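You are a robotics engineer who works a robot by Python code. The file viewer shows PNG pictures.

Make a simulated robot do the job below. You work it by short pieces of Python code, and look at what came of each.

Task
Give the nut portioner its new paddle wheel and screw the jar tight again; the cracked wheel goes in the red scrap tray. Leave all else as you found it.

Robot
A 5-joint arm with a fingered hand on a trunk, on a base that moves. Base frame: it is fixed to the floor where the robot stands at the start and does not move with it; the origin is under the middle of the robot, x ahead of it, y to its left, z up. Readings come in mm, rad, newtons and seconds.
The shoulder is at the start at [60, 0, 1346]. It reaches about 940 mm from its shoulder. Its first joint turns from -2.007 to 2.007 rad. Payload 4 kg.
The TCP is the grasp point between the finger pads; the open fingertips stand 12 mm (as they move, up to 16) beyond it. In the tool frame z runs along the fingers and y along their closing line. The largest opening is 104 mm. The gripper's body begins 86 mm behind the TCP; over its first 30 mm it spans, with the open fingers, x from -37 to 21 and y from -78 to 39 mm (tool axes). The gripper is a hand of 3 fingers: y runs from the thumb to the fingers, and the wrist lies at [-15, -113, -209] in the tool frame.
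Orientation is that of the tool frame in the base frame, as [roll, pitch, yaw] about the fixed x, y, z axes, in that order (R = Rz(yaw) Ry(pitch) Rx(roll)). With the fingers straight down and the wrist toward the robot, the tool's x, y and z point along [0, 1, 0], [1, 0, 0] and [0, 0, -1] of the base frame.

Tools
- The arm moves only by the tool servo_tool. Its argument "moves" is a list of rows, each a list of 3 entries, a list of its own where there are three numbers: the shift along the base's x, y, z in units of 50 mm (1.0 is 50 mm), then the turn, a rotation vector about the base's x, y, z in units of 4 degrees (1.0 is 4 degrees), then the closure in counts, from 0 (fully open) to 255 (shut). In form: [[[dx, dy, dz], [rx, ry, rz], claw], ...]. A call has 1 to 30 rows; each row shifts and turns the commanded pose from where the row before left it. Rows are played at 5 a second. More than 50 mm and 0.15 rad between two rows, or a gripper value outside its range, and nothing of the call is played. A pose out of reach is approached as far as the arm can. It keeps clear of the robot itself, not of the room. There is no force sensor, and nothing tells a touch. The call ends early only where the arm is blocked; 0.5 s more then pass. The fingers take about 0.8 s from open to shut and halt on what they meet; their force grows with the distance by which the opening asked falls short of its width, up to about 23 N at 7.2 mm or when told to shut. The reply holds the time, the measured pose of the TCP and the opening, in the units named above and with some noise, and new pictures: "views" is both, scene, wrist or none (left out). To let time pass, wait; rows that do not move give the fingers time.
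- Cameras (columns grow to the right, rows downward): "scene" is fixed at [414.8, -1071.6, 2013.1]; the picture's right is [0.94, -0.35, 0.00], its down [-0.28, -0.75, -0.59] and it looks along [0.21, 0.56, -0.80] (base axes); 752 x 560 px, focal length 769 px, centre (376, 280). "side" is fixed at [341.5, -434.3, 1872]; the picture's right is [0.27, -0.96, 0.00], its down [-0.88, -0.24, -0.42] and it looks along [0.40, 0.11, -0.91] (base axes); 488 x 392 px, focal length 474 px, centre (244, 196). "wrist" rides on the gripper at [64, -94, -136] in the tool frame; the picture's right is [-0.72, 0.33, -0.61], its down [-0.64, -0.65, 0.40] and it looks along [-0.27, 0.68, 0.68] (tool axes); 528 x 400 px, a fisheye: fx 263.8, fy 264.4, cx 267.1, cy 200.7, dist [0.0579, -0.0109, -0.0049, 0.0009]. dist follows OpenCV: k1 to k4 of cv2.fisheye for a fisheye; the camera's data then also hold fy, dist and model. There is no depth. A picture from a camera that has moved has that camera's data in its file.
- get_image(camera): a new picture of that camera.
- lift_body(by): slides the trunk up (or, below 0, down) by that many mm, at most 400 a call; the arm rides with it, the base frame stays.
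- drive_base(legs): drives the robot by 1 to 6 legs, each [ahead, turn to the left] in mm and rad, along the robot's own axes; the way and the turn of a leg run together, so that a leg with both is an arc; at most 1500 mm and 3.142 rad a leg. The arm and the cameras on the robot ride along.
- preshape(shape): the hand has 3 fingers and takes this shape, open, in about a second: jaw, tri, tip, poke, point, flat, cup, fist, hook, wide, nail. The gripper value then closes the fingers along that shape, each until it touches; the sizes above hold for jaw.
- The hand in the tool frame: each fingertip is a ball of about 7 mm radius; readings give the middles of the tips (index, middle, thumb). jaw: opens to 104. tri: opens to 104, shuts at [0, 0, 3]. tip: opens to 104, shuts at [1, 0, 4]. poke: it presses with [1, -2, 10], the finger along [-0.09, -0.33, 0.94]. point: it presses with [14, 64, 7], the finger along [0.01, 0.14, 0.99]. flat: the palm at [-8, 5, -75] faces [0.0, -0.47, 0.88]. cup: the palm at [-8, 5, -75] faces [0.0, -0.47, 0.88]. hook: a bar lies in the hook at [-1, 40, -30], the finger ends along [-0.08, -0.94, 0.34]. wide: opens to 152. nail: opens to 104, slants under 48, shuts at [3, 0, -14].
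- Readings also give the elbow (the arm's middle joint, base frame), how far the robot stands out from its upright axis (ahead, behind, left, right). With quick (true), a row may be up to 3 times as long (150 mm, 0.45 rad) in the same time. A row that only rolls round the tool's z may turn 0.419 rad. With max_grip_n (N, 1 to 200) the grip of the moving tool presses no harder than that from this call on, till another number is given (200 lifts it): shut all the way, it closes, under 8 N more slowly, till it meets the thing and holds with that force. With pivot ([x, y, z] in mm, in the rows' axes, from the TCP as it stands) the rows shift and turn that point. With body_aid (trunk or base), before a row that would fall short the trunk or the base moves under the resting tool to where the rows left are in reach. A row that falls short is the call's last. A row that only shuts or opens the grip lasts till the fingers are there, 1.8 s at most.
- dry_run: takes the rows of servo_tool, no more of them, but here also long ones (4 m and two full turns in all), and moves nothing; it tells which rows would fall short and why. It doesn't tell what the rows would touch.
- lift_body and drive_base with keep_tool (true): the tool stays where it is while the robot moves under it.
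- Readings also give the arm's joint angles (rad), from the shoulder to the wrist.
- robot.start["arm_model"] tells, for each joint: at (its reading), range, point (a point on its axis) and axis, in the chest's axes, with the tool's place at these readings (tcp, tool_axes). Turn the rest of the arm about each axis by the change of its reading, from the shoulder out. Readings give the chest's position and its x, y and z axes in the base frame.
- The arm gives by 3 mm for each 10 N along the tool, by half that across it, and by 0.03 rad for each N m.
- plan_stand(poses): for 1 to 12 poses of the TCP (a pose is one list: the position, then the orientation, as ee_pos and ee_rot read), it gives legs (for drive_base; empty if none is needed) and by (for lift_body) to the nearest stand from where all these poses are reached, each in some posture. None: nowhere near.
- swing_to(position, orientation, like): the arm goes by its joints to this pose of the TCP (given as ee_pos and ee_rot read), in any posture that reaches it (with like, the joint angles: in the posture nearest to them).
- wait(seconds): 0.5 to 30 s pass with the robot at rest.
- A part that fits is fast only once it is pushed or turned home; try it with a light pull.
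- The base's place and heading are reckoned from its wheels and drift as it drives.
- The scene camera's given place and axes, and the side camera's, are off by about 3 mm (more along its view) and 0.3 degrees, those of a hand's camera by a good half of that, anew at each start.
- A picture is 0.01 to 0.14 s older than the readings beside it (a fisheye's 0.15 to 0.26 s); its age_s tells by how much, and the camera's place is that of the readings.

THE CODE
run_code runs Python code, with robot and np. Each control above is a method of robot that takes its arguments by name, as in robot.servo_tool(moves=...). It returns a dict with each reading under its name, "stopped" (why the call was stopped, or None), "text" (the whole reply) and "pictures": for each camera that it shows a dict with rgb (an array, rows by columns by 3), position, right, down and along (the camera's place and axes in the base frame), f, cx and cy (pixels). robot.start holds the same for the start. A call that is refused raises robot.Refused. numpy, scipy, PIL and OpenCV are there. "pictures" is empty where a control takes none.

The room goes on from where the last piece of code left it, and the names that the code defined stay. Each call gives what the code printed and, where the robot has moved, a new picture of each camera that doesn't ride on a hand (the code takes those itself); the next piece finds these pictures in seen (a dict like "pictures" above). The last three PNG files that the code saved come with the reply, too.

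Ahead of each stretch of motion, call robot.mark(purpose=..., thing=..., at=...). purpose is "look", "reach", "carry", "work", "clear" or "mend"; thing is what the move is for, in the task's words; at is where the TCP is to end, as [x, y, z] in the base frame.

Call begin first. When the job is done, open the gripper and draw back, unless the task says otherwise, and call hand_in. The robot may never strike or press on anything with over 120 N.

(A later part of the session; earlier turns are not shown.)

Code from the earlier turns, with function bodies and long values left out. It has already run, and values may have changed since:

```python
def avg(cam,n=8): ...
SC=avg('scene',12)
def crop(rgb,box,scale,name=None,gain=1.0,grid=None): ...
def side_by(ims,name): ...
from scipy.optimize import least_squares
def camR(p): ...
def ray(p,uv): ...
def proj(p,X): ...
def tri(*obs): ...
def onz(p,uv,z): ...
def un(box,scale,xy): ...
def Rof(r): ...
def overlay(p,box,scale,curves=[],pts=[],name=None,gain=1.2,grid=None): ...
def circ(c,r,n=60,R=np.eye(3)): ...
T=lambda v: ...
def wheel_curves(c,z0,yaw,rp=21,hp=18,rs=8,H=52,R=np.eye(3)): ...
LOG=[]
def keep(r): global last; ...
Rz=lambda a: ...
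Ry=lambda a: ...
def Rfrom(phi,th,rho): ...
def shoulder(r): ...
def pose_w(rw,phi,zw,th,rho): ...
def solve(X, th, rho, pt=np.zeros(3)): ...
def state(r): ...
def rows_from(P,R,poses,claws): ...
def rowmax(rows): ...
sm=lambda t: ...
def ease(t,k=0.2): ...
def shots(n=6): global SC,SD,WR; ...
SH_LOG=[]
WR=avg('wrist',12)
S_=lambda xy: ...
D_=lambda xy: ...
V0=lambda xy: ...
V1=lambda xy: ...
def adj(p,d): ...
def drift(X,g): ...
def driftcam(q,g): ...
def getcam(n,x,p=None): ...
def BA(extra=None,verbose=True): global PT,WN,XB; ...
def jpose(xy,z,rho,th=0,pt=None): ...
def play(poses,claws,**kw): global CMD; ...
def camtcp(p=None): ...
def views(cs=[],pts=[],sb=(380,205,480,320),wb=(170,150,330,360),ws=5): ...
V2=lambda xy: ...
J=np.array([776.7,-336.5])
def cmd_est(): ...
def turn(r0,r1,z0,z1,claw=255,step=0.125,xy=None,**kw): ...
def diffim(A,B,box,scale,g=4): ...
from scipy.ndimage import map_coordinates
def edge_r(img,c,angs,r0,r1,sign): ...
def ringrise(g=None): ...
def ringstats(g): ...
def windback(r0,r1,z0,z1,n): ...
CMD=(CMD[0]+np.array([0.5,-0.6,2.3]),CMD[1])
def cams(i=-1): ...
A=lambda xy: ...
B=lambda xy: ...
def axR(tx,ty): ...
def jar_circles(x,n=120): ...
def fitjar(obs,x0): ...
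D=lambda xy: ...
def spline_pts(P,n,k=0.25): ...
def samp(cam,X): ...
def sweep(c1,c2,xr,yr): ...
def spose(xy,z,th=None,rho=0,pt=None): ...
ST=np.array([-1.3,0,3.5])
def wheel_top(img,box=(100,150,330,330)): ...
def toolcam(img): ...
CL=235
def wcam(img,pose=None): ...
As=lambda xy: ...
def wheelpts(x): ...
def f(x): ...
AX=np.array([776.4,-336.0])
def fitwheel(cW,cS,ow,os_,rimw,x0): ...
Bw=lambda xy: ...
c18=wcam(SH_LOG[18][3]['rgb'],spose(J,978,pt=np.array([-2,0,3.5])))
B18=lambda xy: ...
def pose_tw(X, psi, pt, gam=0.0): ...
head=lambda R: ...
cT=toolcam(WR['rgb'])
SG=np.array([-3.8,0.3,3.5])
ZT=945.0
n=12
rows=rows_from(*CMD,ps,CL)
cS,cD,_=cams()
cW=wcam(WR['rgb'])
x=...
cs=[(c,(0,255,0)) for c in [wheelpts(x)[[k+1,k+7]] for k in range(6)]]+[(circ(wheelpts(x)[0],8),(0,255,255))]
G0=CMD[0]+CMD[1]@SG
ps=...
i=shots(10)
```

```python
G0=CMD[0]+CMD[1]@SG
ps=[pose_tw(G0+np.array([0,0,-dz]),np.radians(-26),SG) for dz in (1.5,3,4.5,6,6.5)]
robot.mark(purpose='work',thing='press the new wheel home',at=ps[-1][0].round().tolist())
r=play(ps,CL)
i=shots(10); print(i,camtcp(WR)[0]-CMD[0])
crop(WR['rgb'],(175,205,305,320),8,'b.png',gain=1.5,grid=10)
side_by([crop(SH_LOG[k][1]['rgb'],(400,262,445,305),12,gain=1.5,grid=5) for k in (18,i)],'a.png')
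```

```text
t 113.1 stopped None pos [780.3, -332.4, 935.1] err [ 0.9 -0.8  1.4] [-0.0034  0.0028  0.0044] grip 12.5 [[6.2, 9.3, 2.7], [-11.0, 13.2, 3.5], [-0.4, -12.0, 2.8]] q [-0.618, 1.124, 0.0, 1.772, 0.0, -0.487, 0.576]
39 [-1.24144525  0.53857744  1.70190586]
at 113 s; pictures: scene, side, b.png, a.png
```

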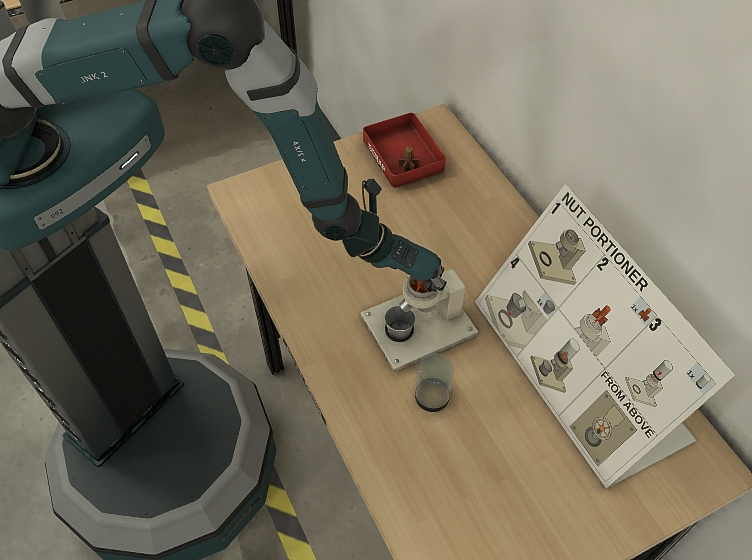

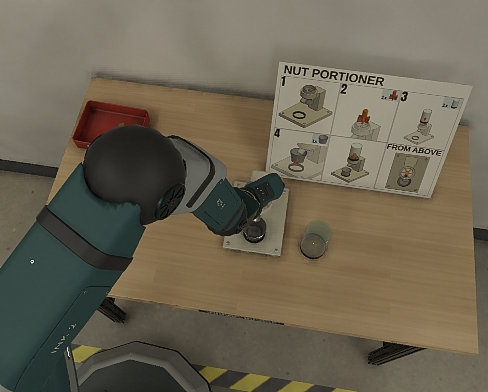

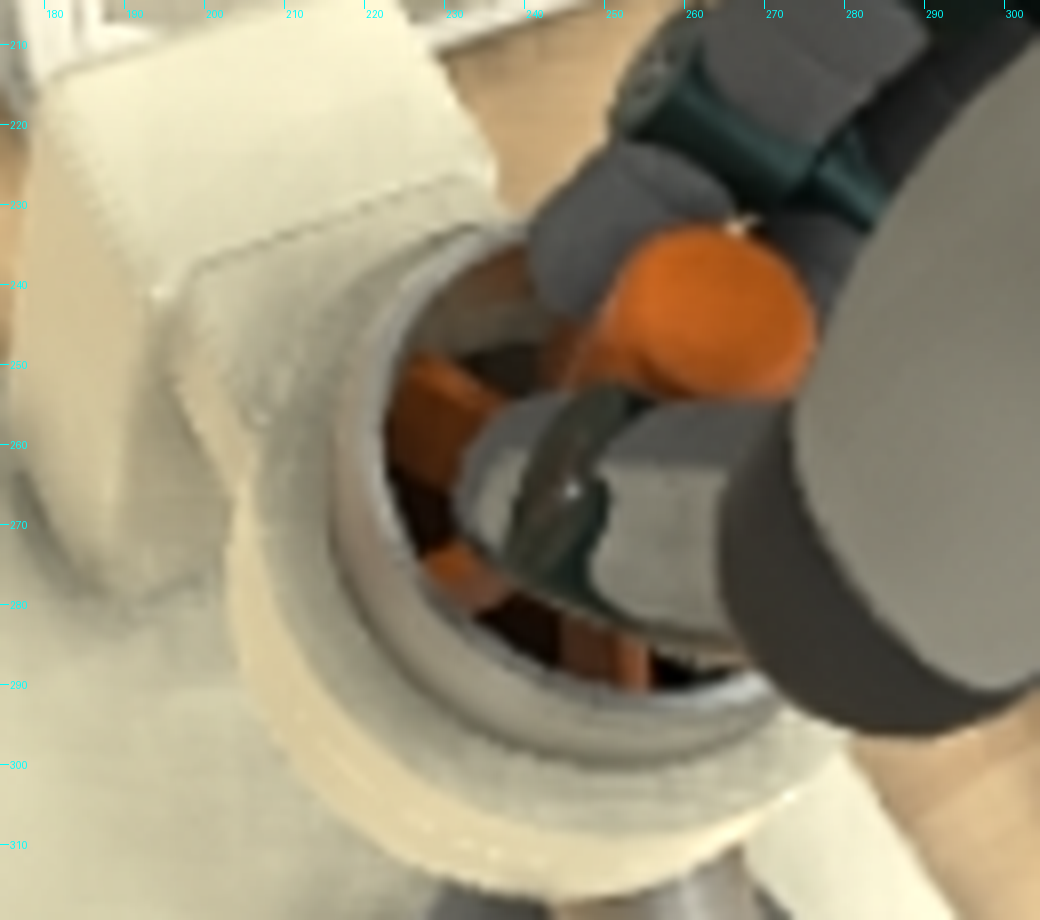

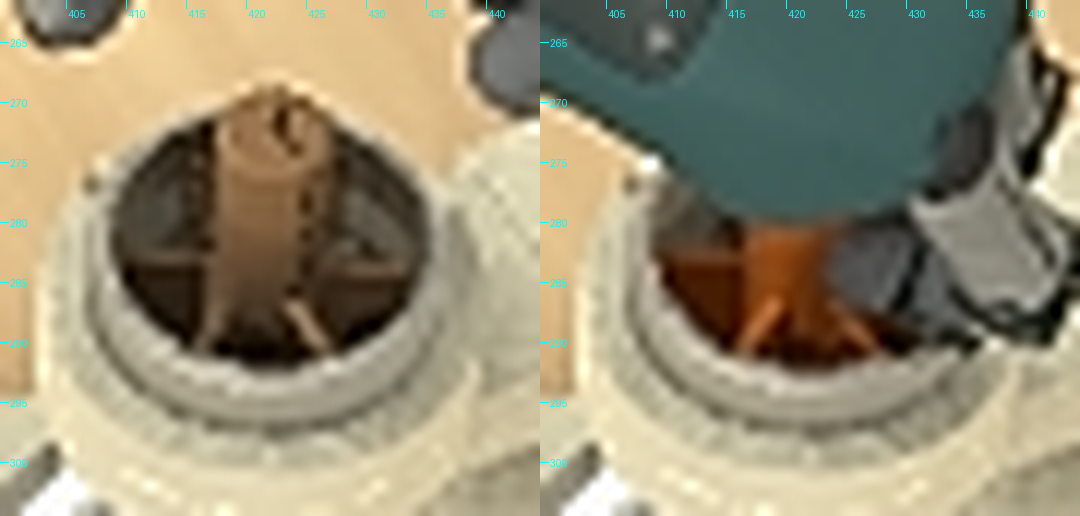

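```python
def padrow(g):
    p=g[279:288,411:415,0].mean(1); p=g[279:288,411:415,0].mean(1)-g[279:288,411:415,2].mean(1); return p.round(0)
G0=CMD[0]+CMD[1]@SG
print('seat',padrow(SC['rgb']))
ps=[pose_tw(G0+np.array([0,0,-dz]),np.radians(-26),SG) for dz in (1.5,3)]
r=play(ps,CL); ia=shots(10); print('pressed',padrow(SC['rgb']),camtcp(WR)[0]-CMD[0])
side_by([crop(SH_LOG[k][3]['rgb'],(210,220,290,300),7,gain=1.5) for k in (ia-1,ia)],'b.png')
side_by([crop(SH_LOG[k][1]['rgb'],(400,262,445,305),12,gain=1.5,grid=5) for k in (ia-1,ia)],'a.png')
```

```text
seat [11. 13. 17. 29. 43. 47. 44. 39. 34.]
t 113.7 stopped None pos [780.1, -332.0, 934.4] err [ 0.7 -0.4  3.7] [-0.0041  0.0022  0.004 ] grip 12.8 [[6.2, 9.3, 2.7], [-11.0, 13.2, 3.5], [1.7, -13.1, 2.4]] q [-0.618, 1.129, 0.0, 1.77, 0.0, -0.49, 0.574]
pressed [ 9. 12. 18. 30. 43. 47. 44. 39. 34.] [-1.64947697 -0.03040292  3.37111075]
at 114 s; pictures: scene, side, b.png, a.png
```

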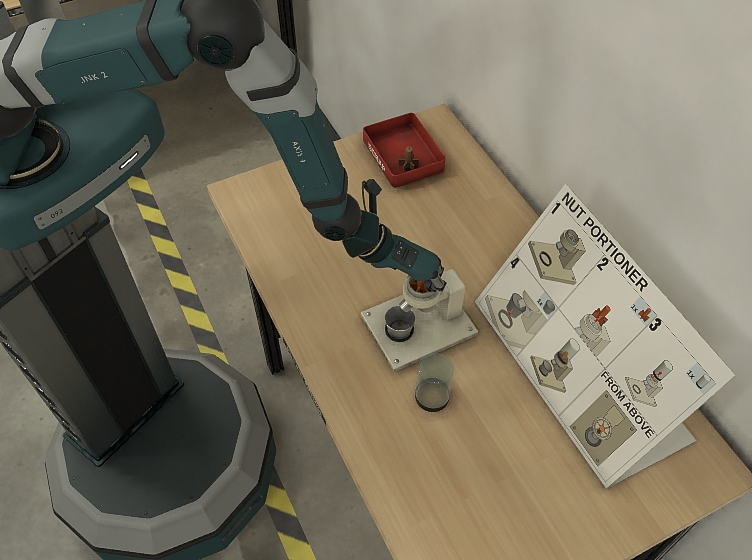

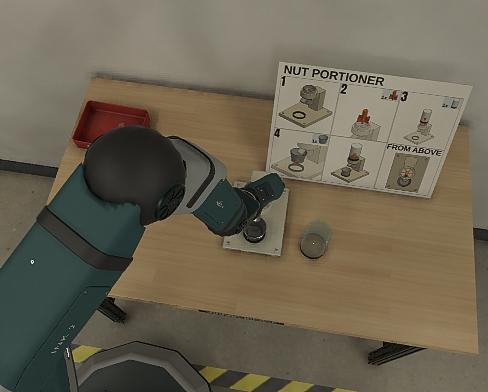

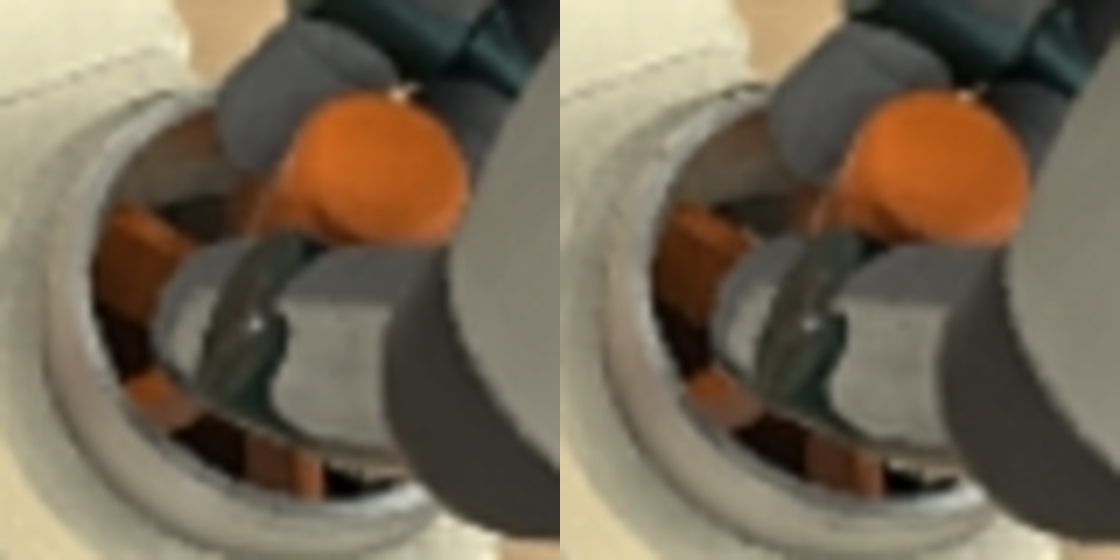

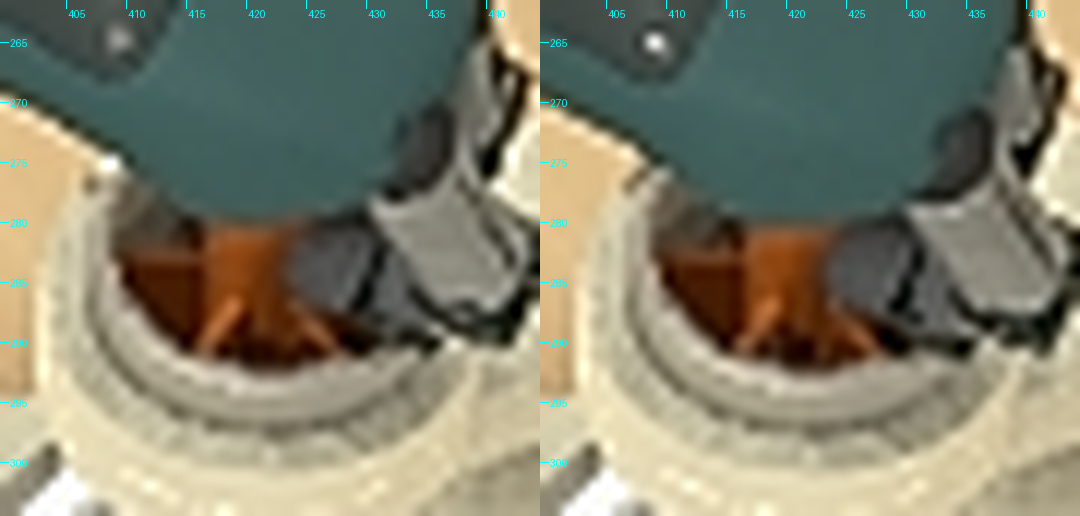

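```python
G0=CMD[0]+CMD[1]@SG
ps=[pose_tw(G0+np.array([0,0,dz]),np.radians(-26),SG) for dz in (2.5,4.5,5.7)]
robot.mark(purpose='work',thing='light pull on the new wheel',at=ps[-1][0].round().tolist())
r=play(ps,CL); ib=shots(10); print('pulled',padrow(SC['rgb']),camtcp(WR)[0]-CMD[0],cmd_est()-CMD[0])
side_by([crop(SH_LOG[k][3]['rgb'],(210,220,290,300),7,gain=1.5) for k in (ia,ib)],'b.png')
side_by([crop(SH_LOG[k][1]['rgb'],(400,262,445,305),12,gain=1.5,grid=5) for k in (ia,ib)],'a.png')
```

```text
t 114.4 stopped None pos [779.8, -332.0, 936.0] err [ 0.4 -0.4 -0.4] [-0.0041  0.0035  0.0044] grip 12.4 [[6.2, 9.3, 2.7], [-11.0, 13.2, 3.5], [1.2, -11.1, 2.0]] q [-0.618, 1.119, 0.0, 1.775, 0.0, -0.483, 0.576]
pulled [12. 18. 27. 52. 61. 46. 44. 40. 34.] [-0.17734408 -0.40721882  0.05645851] [-0.1503184  -0.30065261  0.09807516]
at 114 s; pictures: scene, side, b.png, a.png
```

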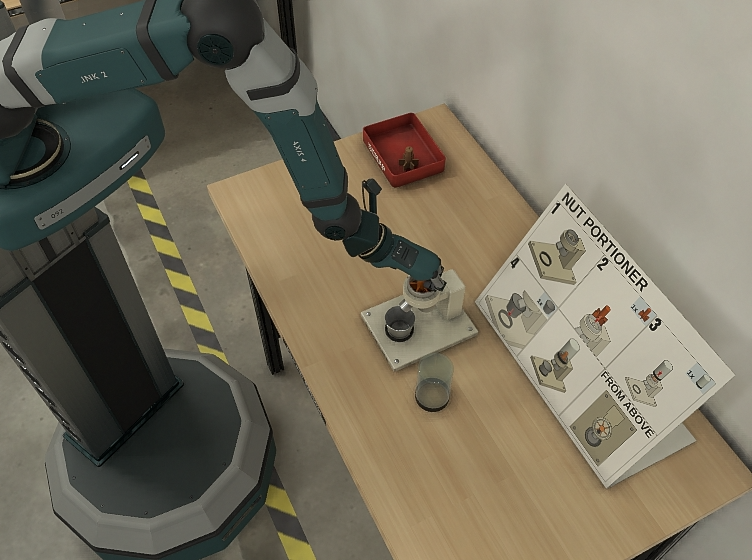

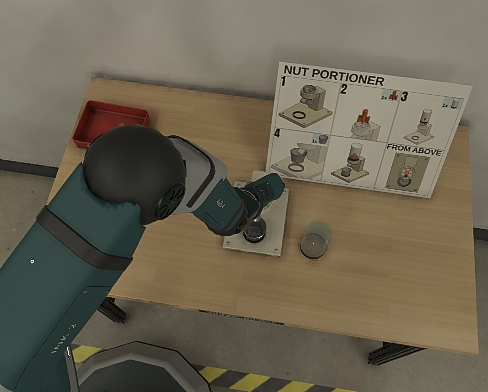

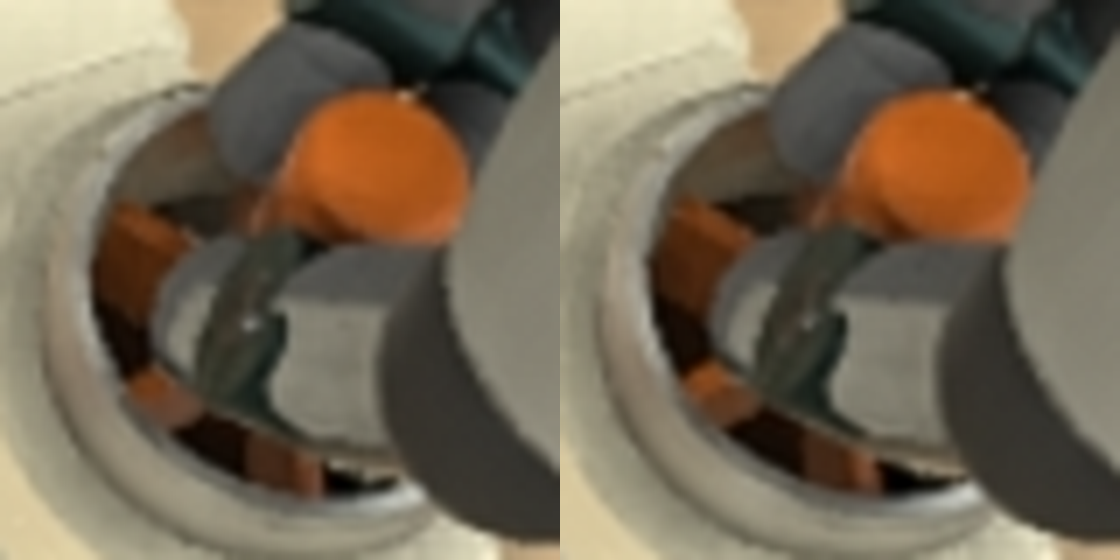

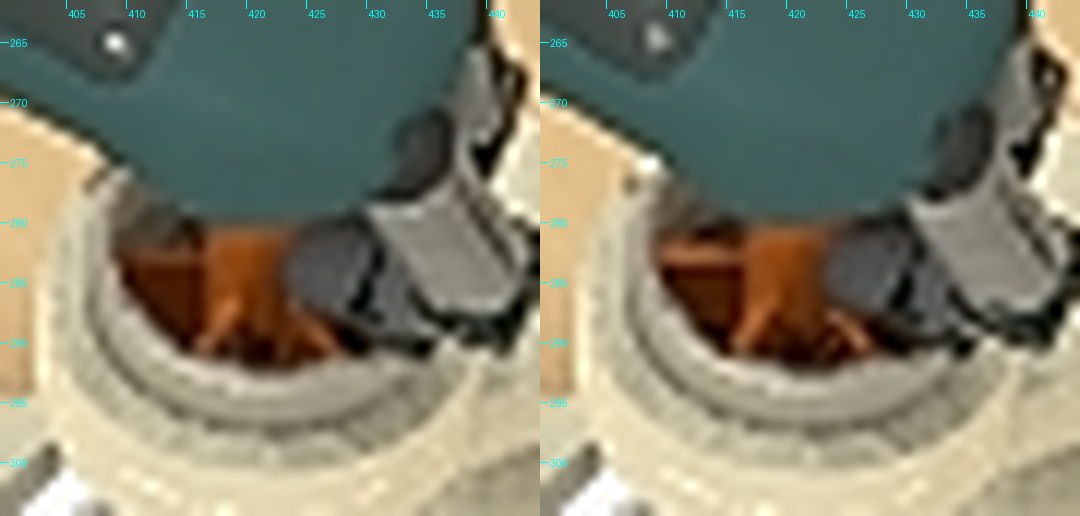

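```python
G0=CMD[0]+CMD[1]@SG
ps=[CMD]+[pose_tw(G0+np.array([0,0,-dz]),np.radians(-26),SG) for dz in (2,4.5,7,9,10)]
robot.mark(purpose='work',thing='press the new wheel home',at=ps[-1][0].round().tolist())
r=play(ps,255,max_grip_n=200); ic=shots(10); print('pressed',padrow(SC['rgb']),camtcp(WR)[0]-CMD[0],cmd_est()-CMD[0])
side_by([crop(SH_LOG[k][3]['rgb'],(210,220,290,300),7,gain=1.5) for k in (ia,ic)],'b.png')
side_by([crop(SH_LOG[k][1]['rgb'],(400,262,445,305),12,gain=1.5,grid=5) for k in (ia,ic)],'a.png')
```

```text
t 115.8 stopped None pos [780.9, -331.1, 933.4] err [1.5 0.5 7. ] [-0.004  -0.006   0.0038] grip 9.0 [[5.8, 4.5, 2.1], [-13.0, 13.3, 3.4], [1.9, -9.3, 2.2]] q [-0.618, 1.134, 0.0, 1.763, 0.0, -0.494, 0.578]
pressed [ 9. 17. 32. 57. 63. 46. 44. 39. 33.] [1.10739842 1.16350772 6.56362993] [ 0.0061087  -0.2054775   0.41800814]
at 116 s; pictures: scene, side, b.png, a.png
```

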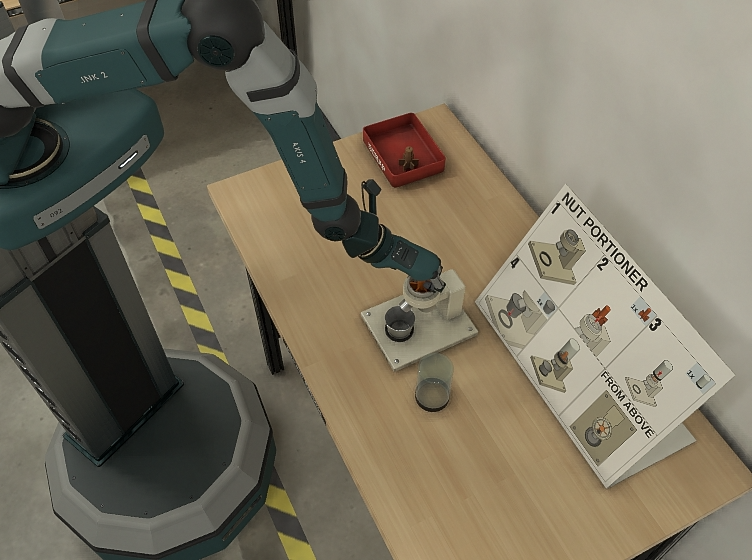

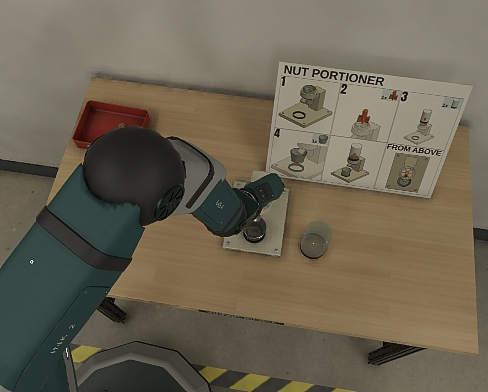

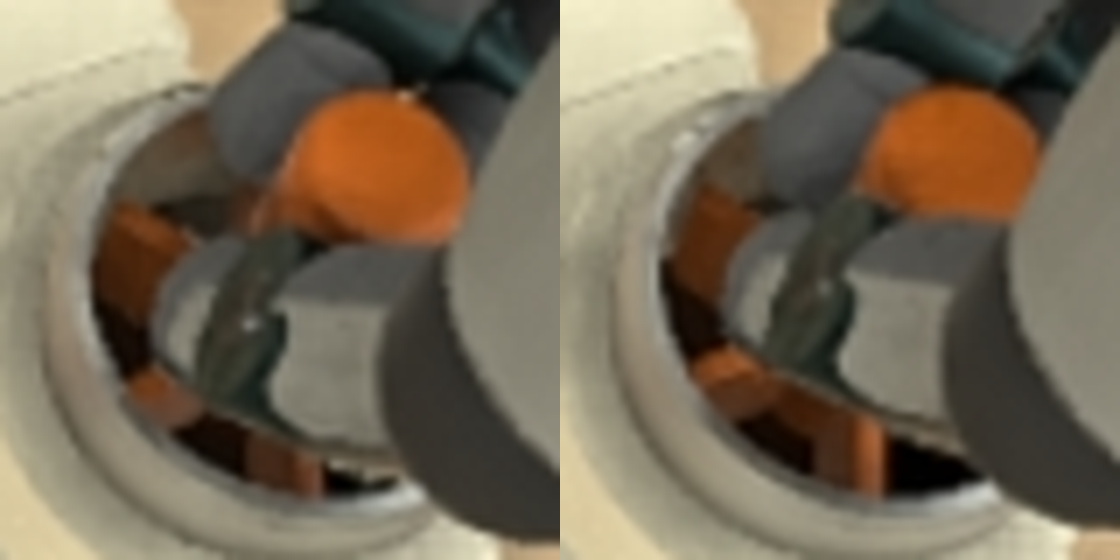

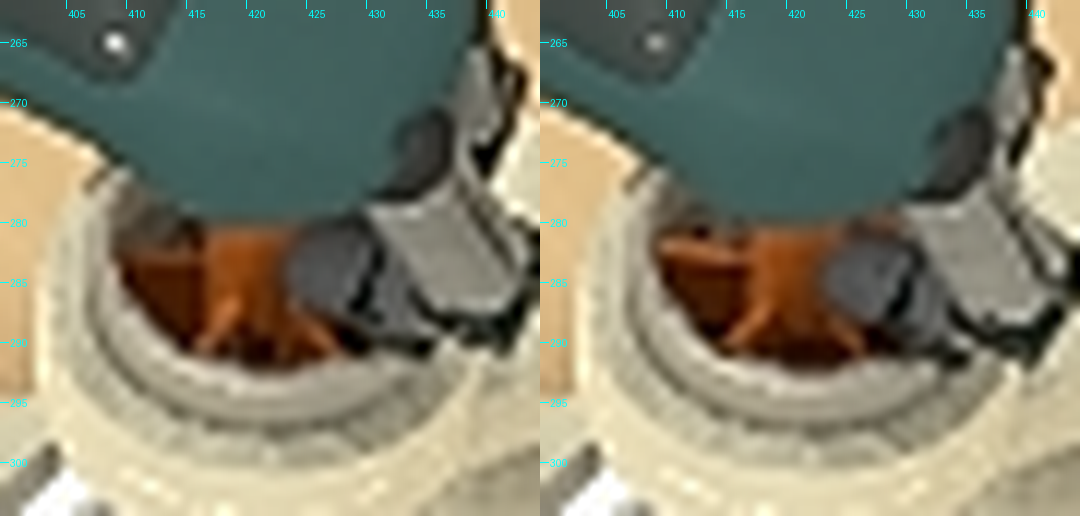

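```python
G0=CMD[0]+CMD[1]@SG
ps=[pose_tw(G0+np.array([0,0,dz]),np.radians(-26),SG) for dz in (3,6,8,8.6)]
robot.mark(purpose='work',thing='light pull on the new wheel',at=ps[-1][0].round().tolist())
r=play(ps,255); id_=shots(12); print('pulled',padrow(SC['rgb']),camtcp(WR)[0]-CMD[0],cmd_est()-CMD[0])
side_by([crop(SH_LOG[k][3]['rgb'],(210,220,290,300),7,gain=1.5) for k in (ic,id_)],'b.png')
side_by([crop(SH_LOG[k][1]['rgb'],(400,262,445,305),12,gain=1.5,grid=5) for k in (ic,id_)],'a.png')
```

```text
t 116.7 stopped None pos [781.9, -332.4, 933.8] err [ 2.5 -0.8 -1.2] [-0.0013  0.0006 -0.0006] grip 7.0 [[7.8, 3.2, 1.7], [-11.2, 12.1, 4.1], [3.9, -6.4, 2.0]] q [-0.618, 1.127, 0.0, 1.766, 0.0, -0.485, 0.579]
pulled [ 9. 15. 25. 43. 54. 45. 44. 40. 35.] [ 1.50903841 -0.48842387 -0.8719033 ] [-0.54110774 -0.01047515  0.27178   ]
at 117 s; pictures: scene, side, b.png, a.png
```

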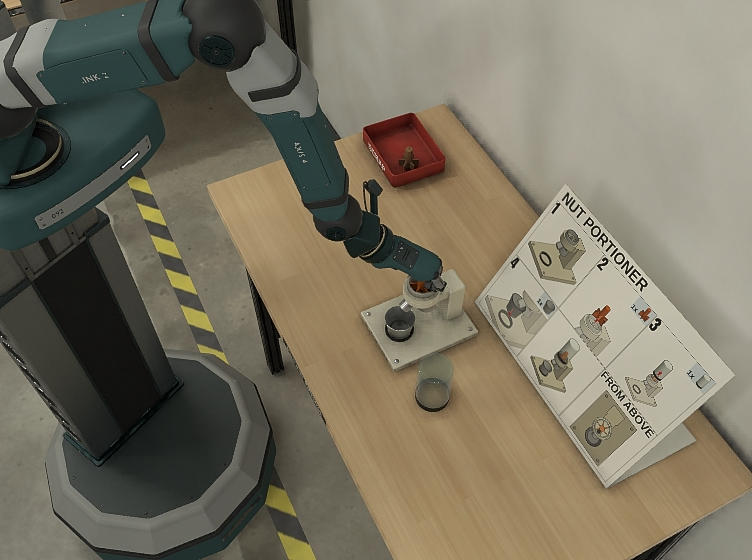

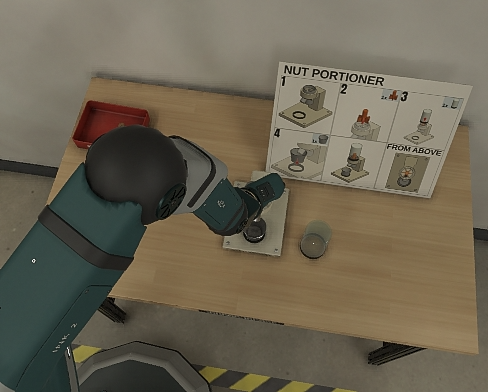

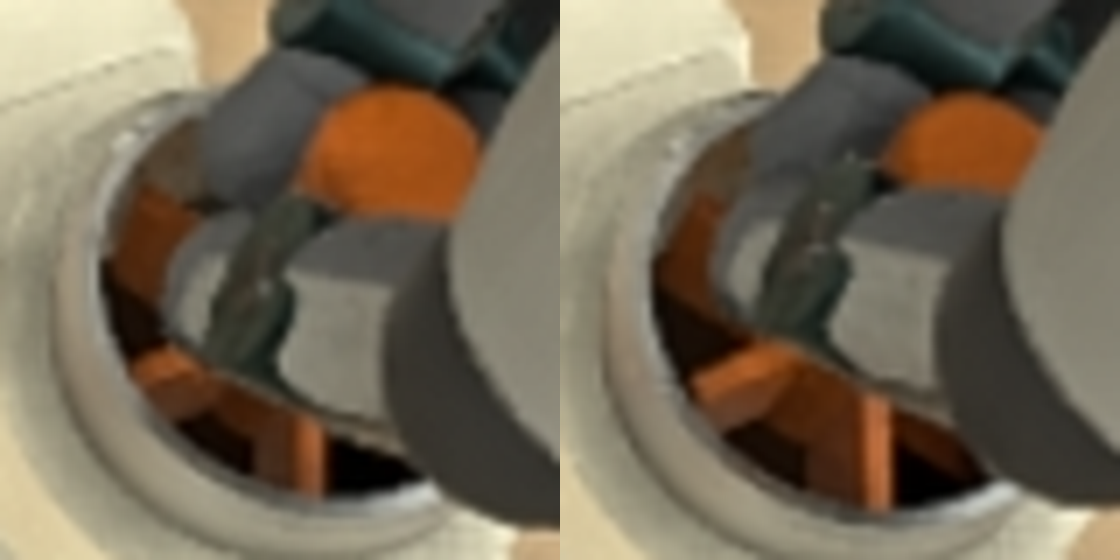

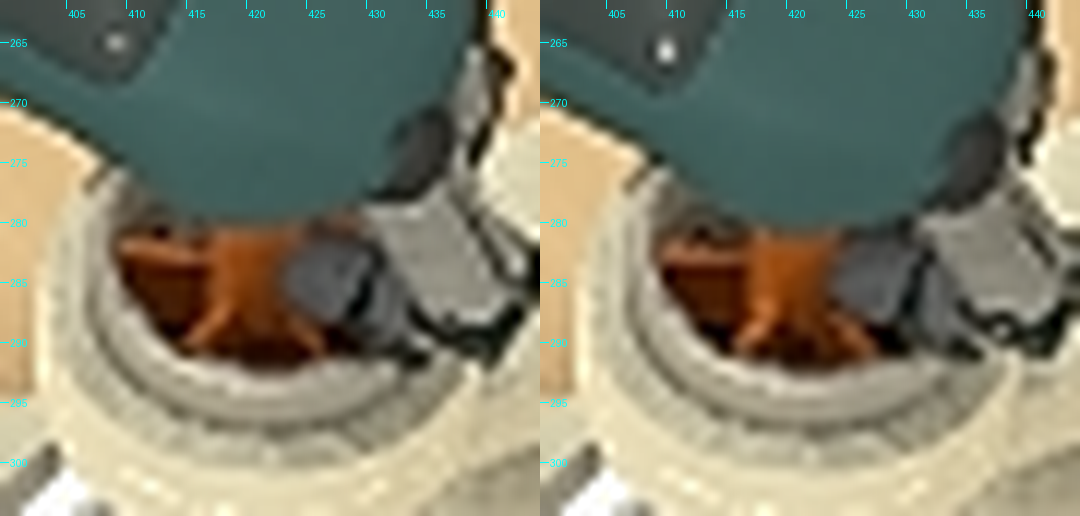

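```python
G0=CMD[0]+CMD[1]@SG
robot.mark(purpose='clear',thing='new paddle wheel',at=[777,-335,975])
r=play([CMD],208)
print(cmd_est()-CMD[0])
ps=[]
for dz,u in [(2,0),(7,0),(15,0.1),(23,0.35),(30,0.65),(35,0.9),(37,1)]:
    X=G0+np.array([0,0,dz]); X[:2]=G0[:2]*(1-u)+AX*u
    ps.append(pose_tw(X,np.radians(-26*(1-u)),SG*(1-u)+ST*u))
r=play(ps,[190,175,170,170,170,170,170])
ie=shots(16); print(camtcp(WR)[0]-CMD[0],cmd_est()-CMD[0])
side_by([crop(SH_LOG[k][1]['rgb'],(400,258,445,305),12,gain=1.5,grid=5) for k in (18,ie)],'a.png')
cW=wcam(WR['rgb']); overlay(cW,(160,200,290,320),8,[(circ([*AX,947.7],8),(0,255,255)),(circ([776.5,-335.9,921.3],23.6),(255,255,0))],name='b.png',gain=1.5)
overlay(c18,(160,200,290,320),8,[(circ([*AX,947.7],8),(0,255,255)),(circ([776.5,-335.9,921.3],23.6),(255,255,0))],name='c.png',gain=1.5)
```

```text
t 117.8 stopped None pos [780.7, -331.4, 935.7] err [1.3 0.2 0.7] [ 0.0022  0.0025 -0.0001] grip 19.7 [[5.4, 16.0, 3.9], [-11.3, 18.0, 4.2], [0.9, -17.6, 3.4]] q [-0.62, 1.124, 0.0, 1.77, 0.0, -0.483, 0.583]
[ 0.40033218 -0.3291072   0.42593539]
Traceback (most recent call last):
  File "code62", line 10, in <module>
    r=play(ps,[190,175,170,170,170,170,170])
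  File "code12", line 7, in play
    rows=rows_from(*CMD,poses,claws); m=rowmax(rows); assert m[0]<=50 and m[1]<=0.15,m
                                                             ^^^^^^^^^^^^^^^^^^^^^^^
AssertionError: (np.float64(7.822158986829505), np.float64(0.18024211134474133))
at 118 s; pictures: scene, side
```

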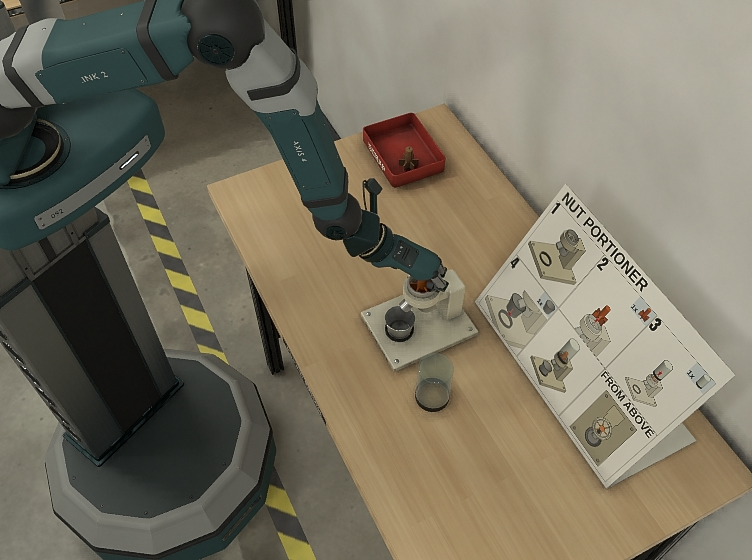

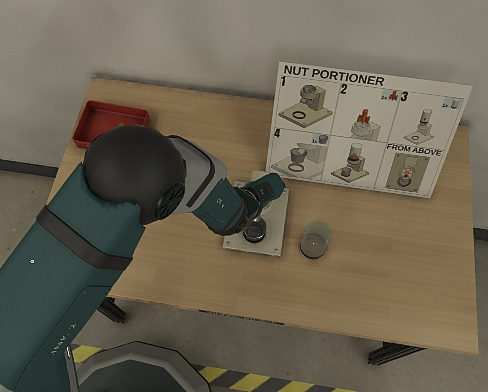

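```python
print(G0)
ps=[]
for dz,u in [(2,0),(7,0.03),(13,0.13),(19,0.3),(24,0.5),(28,0.72),(31,0.92),(32,1)]:
    X=G0+np.array([0,0,dz]); X[:2]=G0[:2]*(1-u)+AX*u
    ps.append(pose_tw(X,np.radians(-26*(1-u)),SG*(1-u)+ST*u))
r=play(ps,[190,175,170,170,170,170,170,170])
ie=shots(16); print(camtcp(WR)[0]-CMD[0],cmd_est()-CMD[0])
side_by([crop(SH_LOG[k][1]['rgb'],(400,258,445,305),12,gain=1.5,grid=5) for k in (18,ie)],'a.png')
cW=wcam(WR['rgb']); overlay(cW,(160,200,290,320),8,[(circ([*AX,947.7],8),(0,255,255)),(circ([776.5,-335.9,921.3],23.6),(255,255,0))],name='b.png',gain=1.5)
overlay(c18,(160,200,290,320),8,[(circ([*AX,947.7],8),(0,255,255)),(circ([776.5,-335.9,921.3],23.6),(255,255,0))],name='c.png',gain=1.5)
```

```text
[ 778.  -333.4  930.3]
t 119.8 stopped None pos [777.0, -333.7, 965.9] err [0.2 1.1 0.1] [0.0024 0.0008 0.0016] grip 33.8 [[6.3, 24.8, 4.2], [-11.2, 25.4, 3.8], [-0.4, -24.8, 2.3]] q [-0.641, 1.016, 0.0, 1.754, 0.0, -0.274, 0.002]
[-1.83812646  1.86297417 -0.2683677 ] [-0.21527701  0.08993427 -0.23333333]
at 120 s; pictures: scene, side, a.png, b.png, c.png
```

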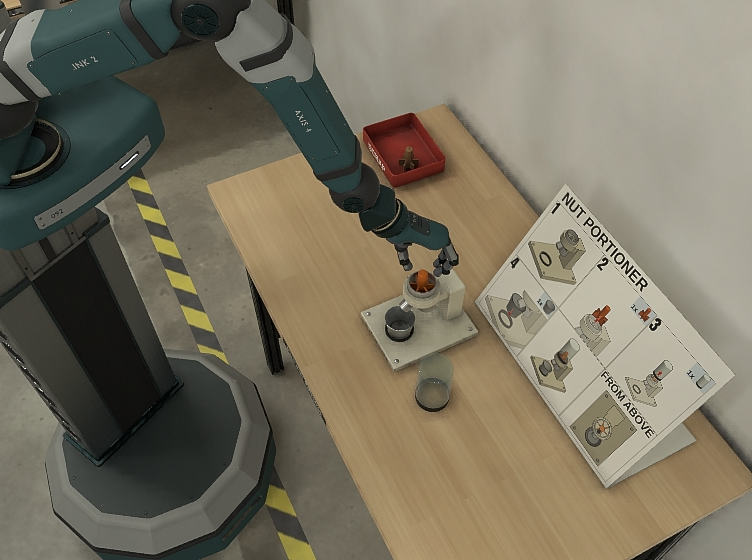

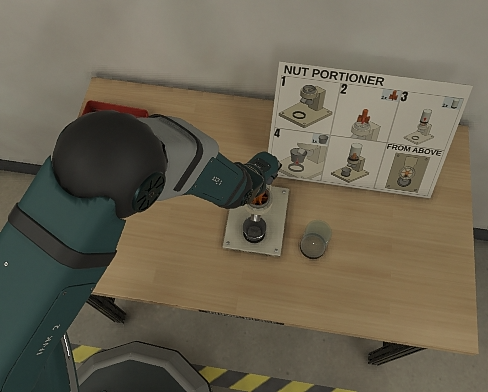

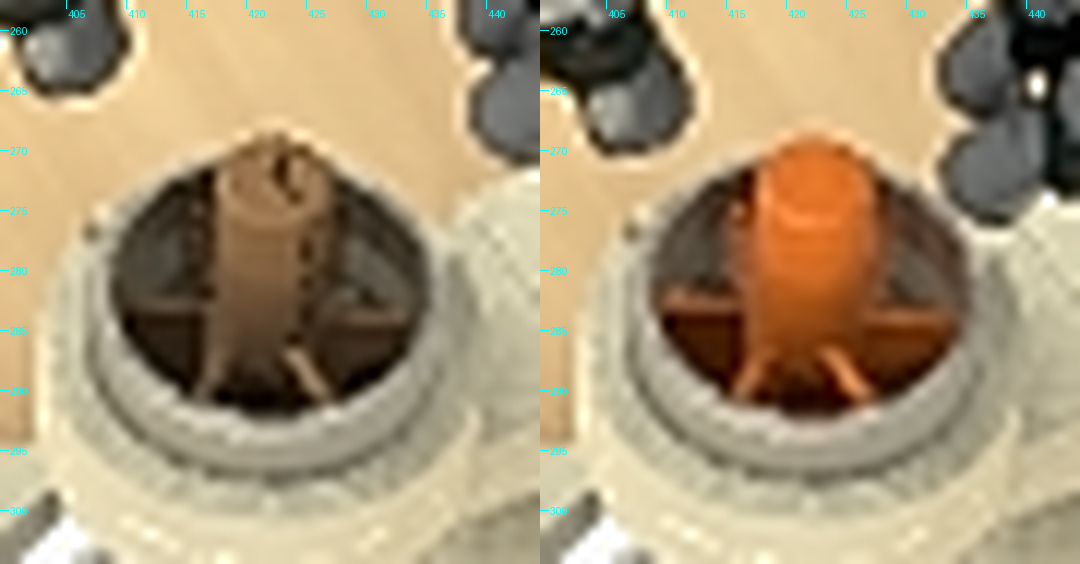

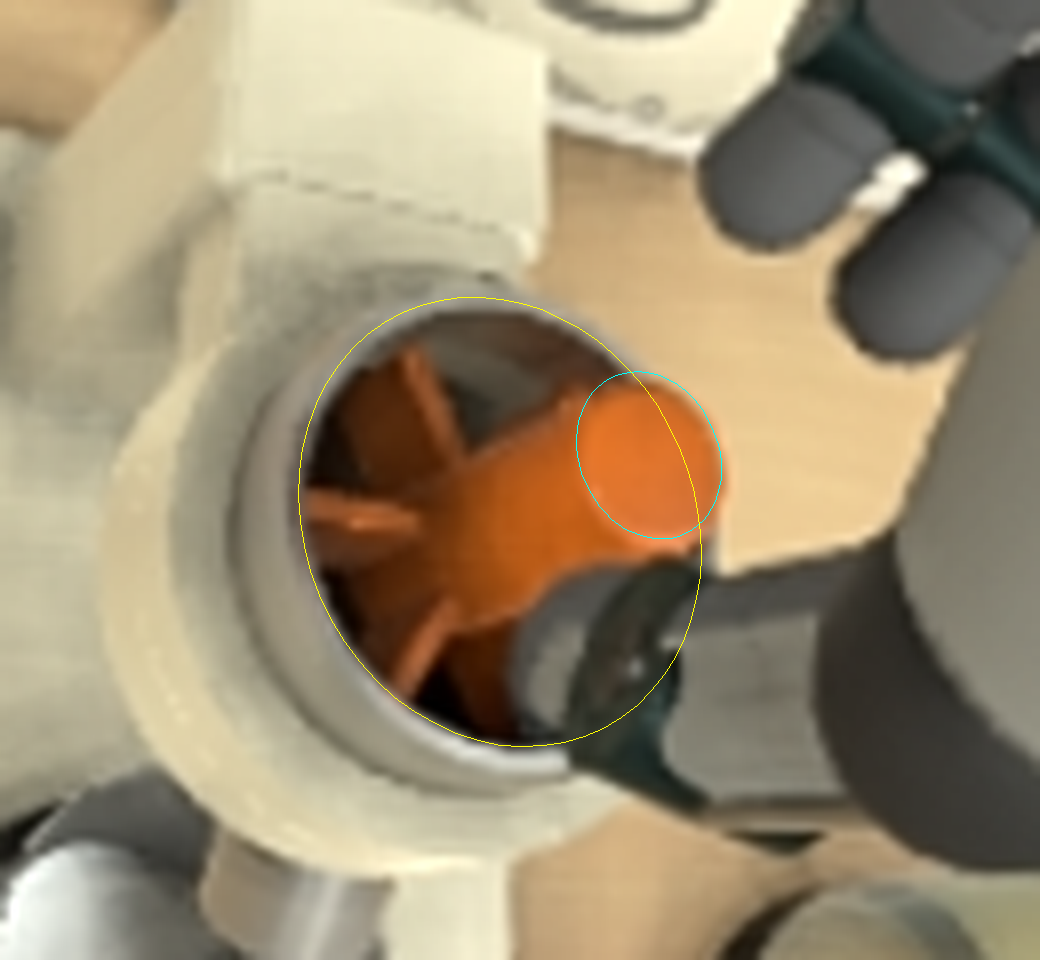

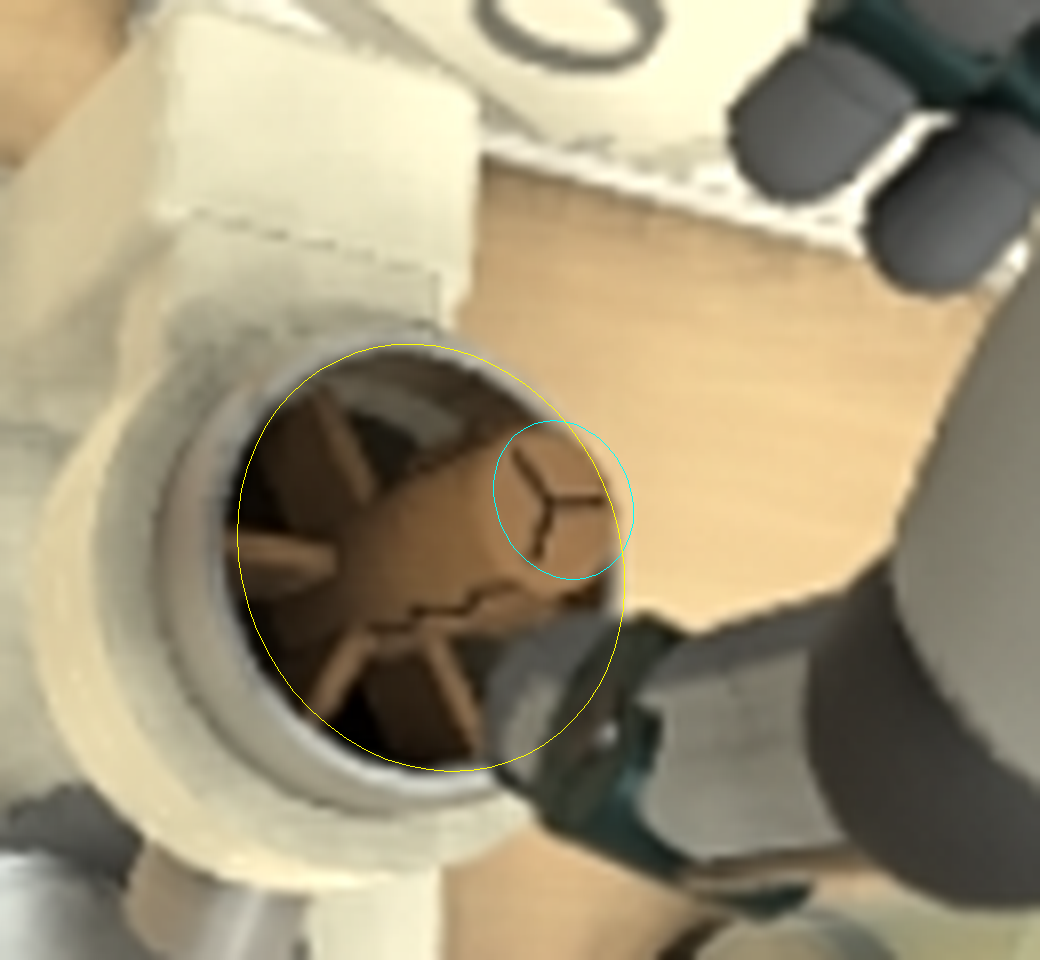

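```python
for k in (18,39,ia,ib,ic,id_,ie):
    g=SH_LOG[k][1]['rgb']; print(k,padrow(g),(g[279:287,414:416,0]-g[279:287,414:416,2]).mean(1).round(0),(g[279:287,410:412,0]-g[279:287,410:412,2]).mean(1).round(0))
side_by([crop(SH_LOG[k][1]['rgb'],(406,274,432,296),14,gain=1.9,grid=5) for k in (ia,id_,ie)],'a.png')
```

```text
18 [12. 12. 13. 17. 20. 19. 17. 15. 14.] [14. 13. 14. 17. 21. 20. 18. 16.] [15. 14. 15. 17. 19. 17. 15. 14.]
39 [11. 13. 17. 29. 43. 47. 44. 39. 34.] [ 2. 11. 19. 32. 45. 49. 47. 46.] [18. 17. 18. 26. 36. 38. 33. 27.]
40 [ 9. 12. 18. 30. 43. 47. 44. 39. 34.] [-1. 10. 20. 33. 46. 49. 47. 46.] [17. 17. 19. 27. 37. 39. 33. 27.]
41 [12. 18. 27. 52. 61. 46. 44. 40. 34.] [ 2. 13. 25. 47. 57. 46. 47. 46.] [18. 21. 32. 49. 54. 38. 33. 27.]
42 [ 9. 17. 32. 57. 63. 46. 44. 39. 33.] [-2. 10. 29. 52. 61. 47. 46. 44.] [16. 20. 35. 52. 53. 39. 33. 26.]
43 [ 9. 15. 25. 43. 54. 45. 44. 40. 35.] [-1.  9. 22. 39. 51. 47. 47. 47.] [15. 18. 28. 44. 50. 38. 32. 26.]
44 [16. 17. 26. 42. 52. 43. 42. 37. 32.] [27. 27. 30. 40. 50. 44. 45. 43.] [16. 18. 27. 42. 47. 36. 31. 26.]
at 120 s; pictures: a.png
```

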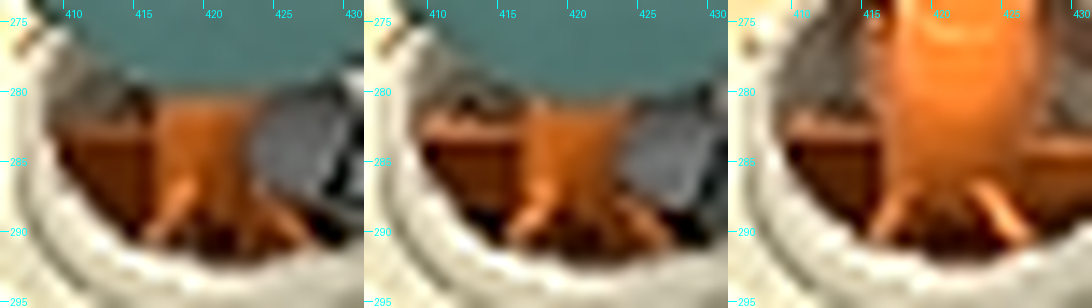

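```python
ZC=937.5
ps=[spose(AX,962.3+(ZC-962.3)*float(ease(k/4,0.4))) for k in range(1,5)]
robot.mark(purpose='work',thing='check the new wheel with a light pull',at=ps[-1][0].round().tolist())
r=play(ps+[ps[-1]],[170,175,182,190,235],max_grip_n=8)
ig=shots(14)
r=play([spose(AX,ZC+1.0),spose(AX,ZC+2.0)],235)
ih=shots(14)
def toprow(g): return (g[266:273,420:425,0]-g[266:273,420:425,2]).mean(1).round(0)
for k in (ie,ig,ih):
    g=SH_LOG[k][1]['rgb']; print(k,padrow(g),toprow(g),LOG[SH_LOG[k][0]]['joint angles'])
side_by([crop(SH_LOG[k][3]['rgb'],(200,215,290,300),6,gain=1.5) for k in (ig,ih)],'b.png')
side_by([crop(SH_LOG[k][1]['rgb'],(400,258,445,305),12,gain=1.5,grid=5) for k in (ig,ih)],'a.png')
```

```text
t 122.6 stopped None pos [776.7, -335.3, 940.6] err [-0.1 -0.5 -0.4] [ 0.0036 -0.0019 -0.0004] grip 11.8 [[6.1, 11.8, 4.1], [-10.4, 11.6, 3.4], [0.5, -12.9, 3.3]] q [-0.641, 1.084, 0.0, 1.714, 0.0, -0.302, 0.002]
t 123.2 stopped None pos [776.6, -333.4, 942.8] err [-0.2  1.4 -0.2] [ 0.0036 -0.0019 -0.0004] grip 11.7 [[6.1, 11.8, 4.1], [-10.4, 11.6, 3.4], [0.5, -12.9, 3.3]] q [-0.641, 1.079, 0.0, 1.719, 0.0, -0.302, 0.002]
44 [16. 17. 26. 42. 52. 43. 42. 37. 32.] [ 56.  57.  62.  79. 102. 117. 123.] [-0.641, 1.016, 0.0, 1.754, 0.0, -0.274, 0.002]
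45 [ 7. 12. 19. 31. 44. 46. 44. 40. 35.] [ 56.  56.  59.  68.  84.  97. 103.] [-0.641, 1.084, 0.0, 1.714, 0.0, -0.302, 0.002]
46 [ 8. 17. 36. 66. 74. 48. 45. 40. 35.] [ 56.  56.  58.  67.  85. 100. 108.] [-0.641, 1.079, 0.0, 1.719, 0.0, -0.302, 0.002]
at 123 s; pictures: scene, side, b.png, a.png
```

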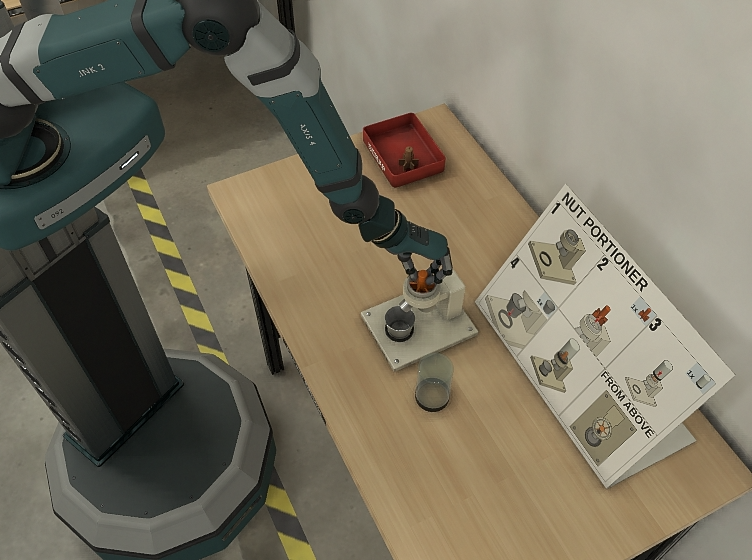

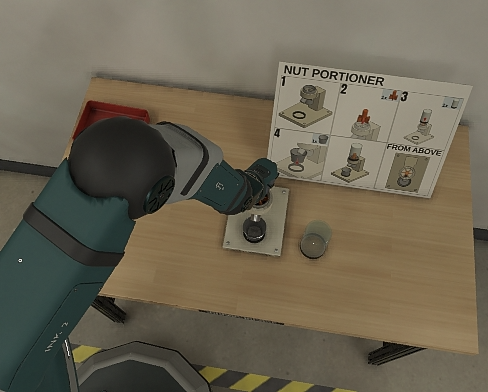

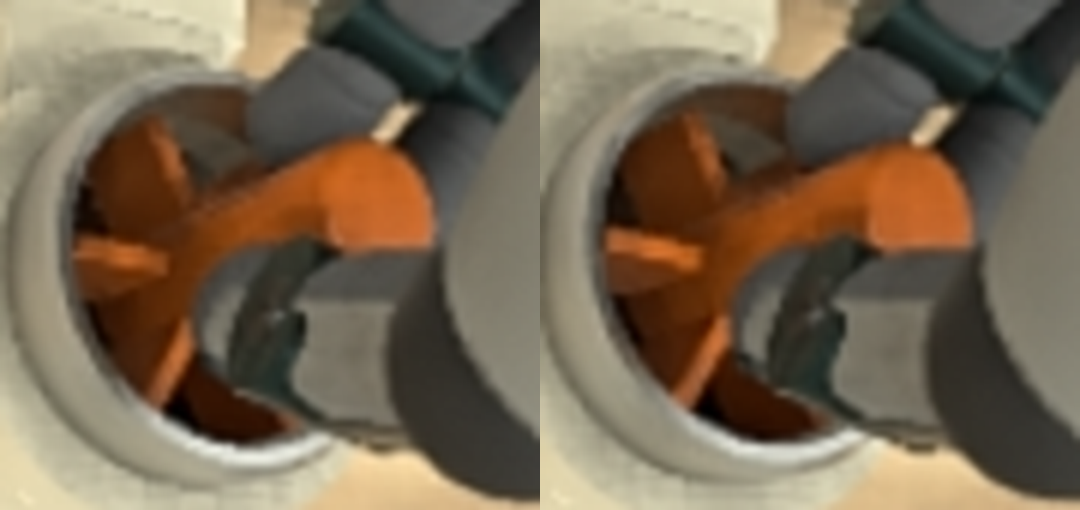

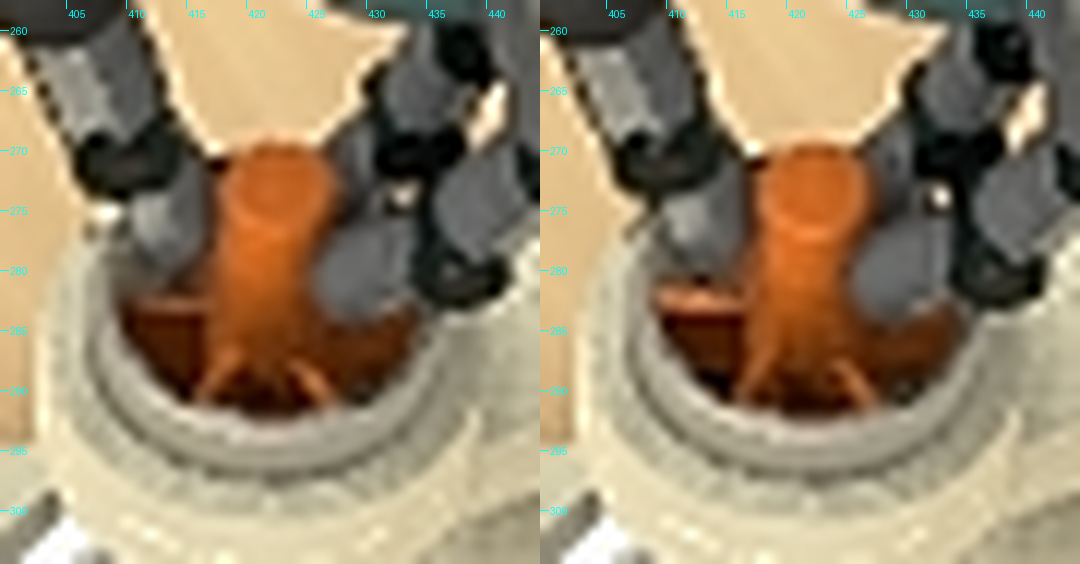

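```python
side_by([crop(SH_LOG[k][1]['rgb'],(408,264,434,294),13,gain=1.7,grid=5) for k in (18,19,20)],'a.png')
side_by([crop(SH_LOG[k][1]['rgb'],(408,264,434,294),13,gain=1.5,grid=5) for k in (ie,ig,ih)],'b.png')
def shift(k1,k2,box,cam=3):
    a=SH_LOG[k1][cam]['rgb'][box[1]:box[3],box[0]:box[2]].astype(np.float32); b=SH_LOG[k2][cam]['rgb'].astype(np.float32)
    best=[]
    yy,xx=np.mgrid[box[1]:box[3],box[0]:box[2]]
    def f(p):
        v=np.stack([map_coordinates(b[...,c],[yy+p[1],xx+p[0]],order=3) for c in range(3)],-1); return ((v*p[2]+p[3])-a).ravel()
    return least_squares(f,[0.01,0.01,1,0],diff_step=None,x_scale=[1,1,.1,10],jac='3-point').x[:2].round(2)
print('housing',shift(ig,ih,(180,245,208,300)),'stem top',shift(ig,ih,(256,235,273,254)),'paddle',shift(ig,ih,(214,250,230,266)),'paddle2',shift(ig,ih,(220,232,236,248)),'thumb',shift(ig,ih,(240,262,262,280)))
```

```text
housing [-1.58 -0.37] stem top [-0.25  0.59] paddle [-0.95 -1.02] paddle2 [-0.78 -0.84] thumb [-0.14 -0.19]
at 123 s; pictures: a.png, b.png
```

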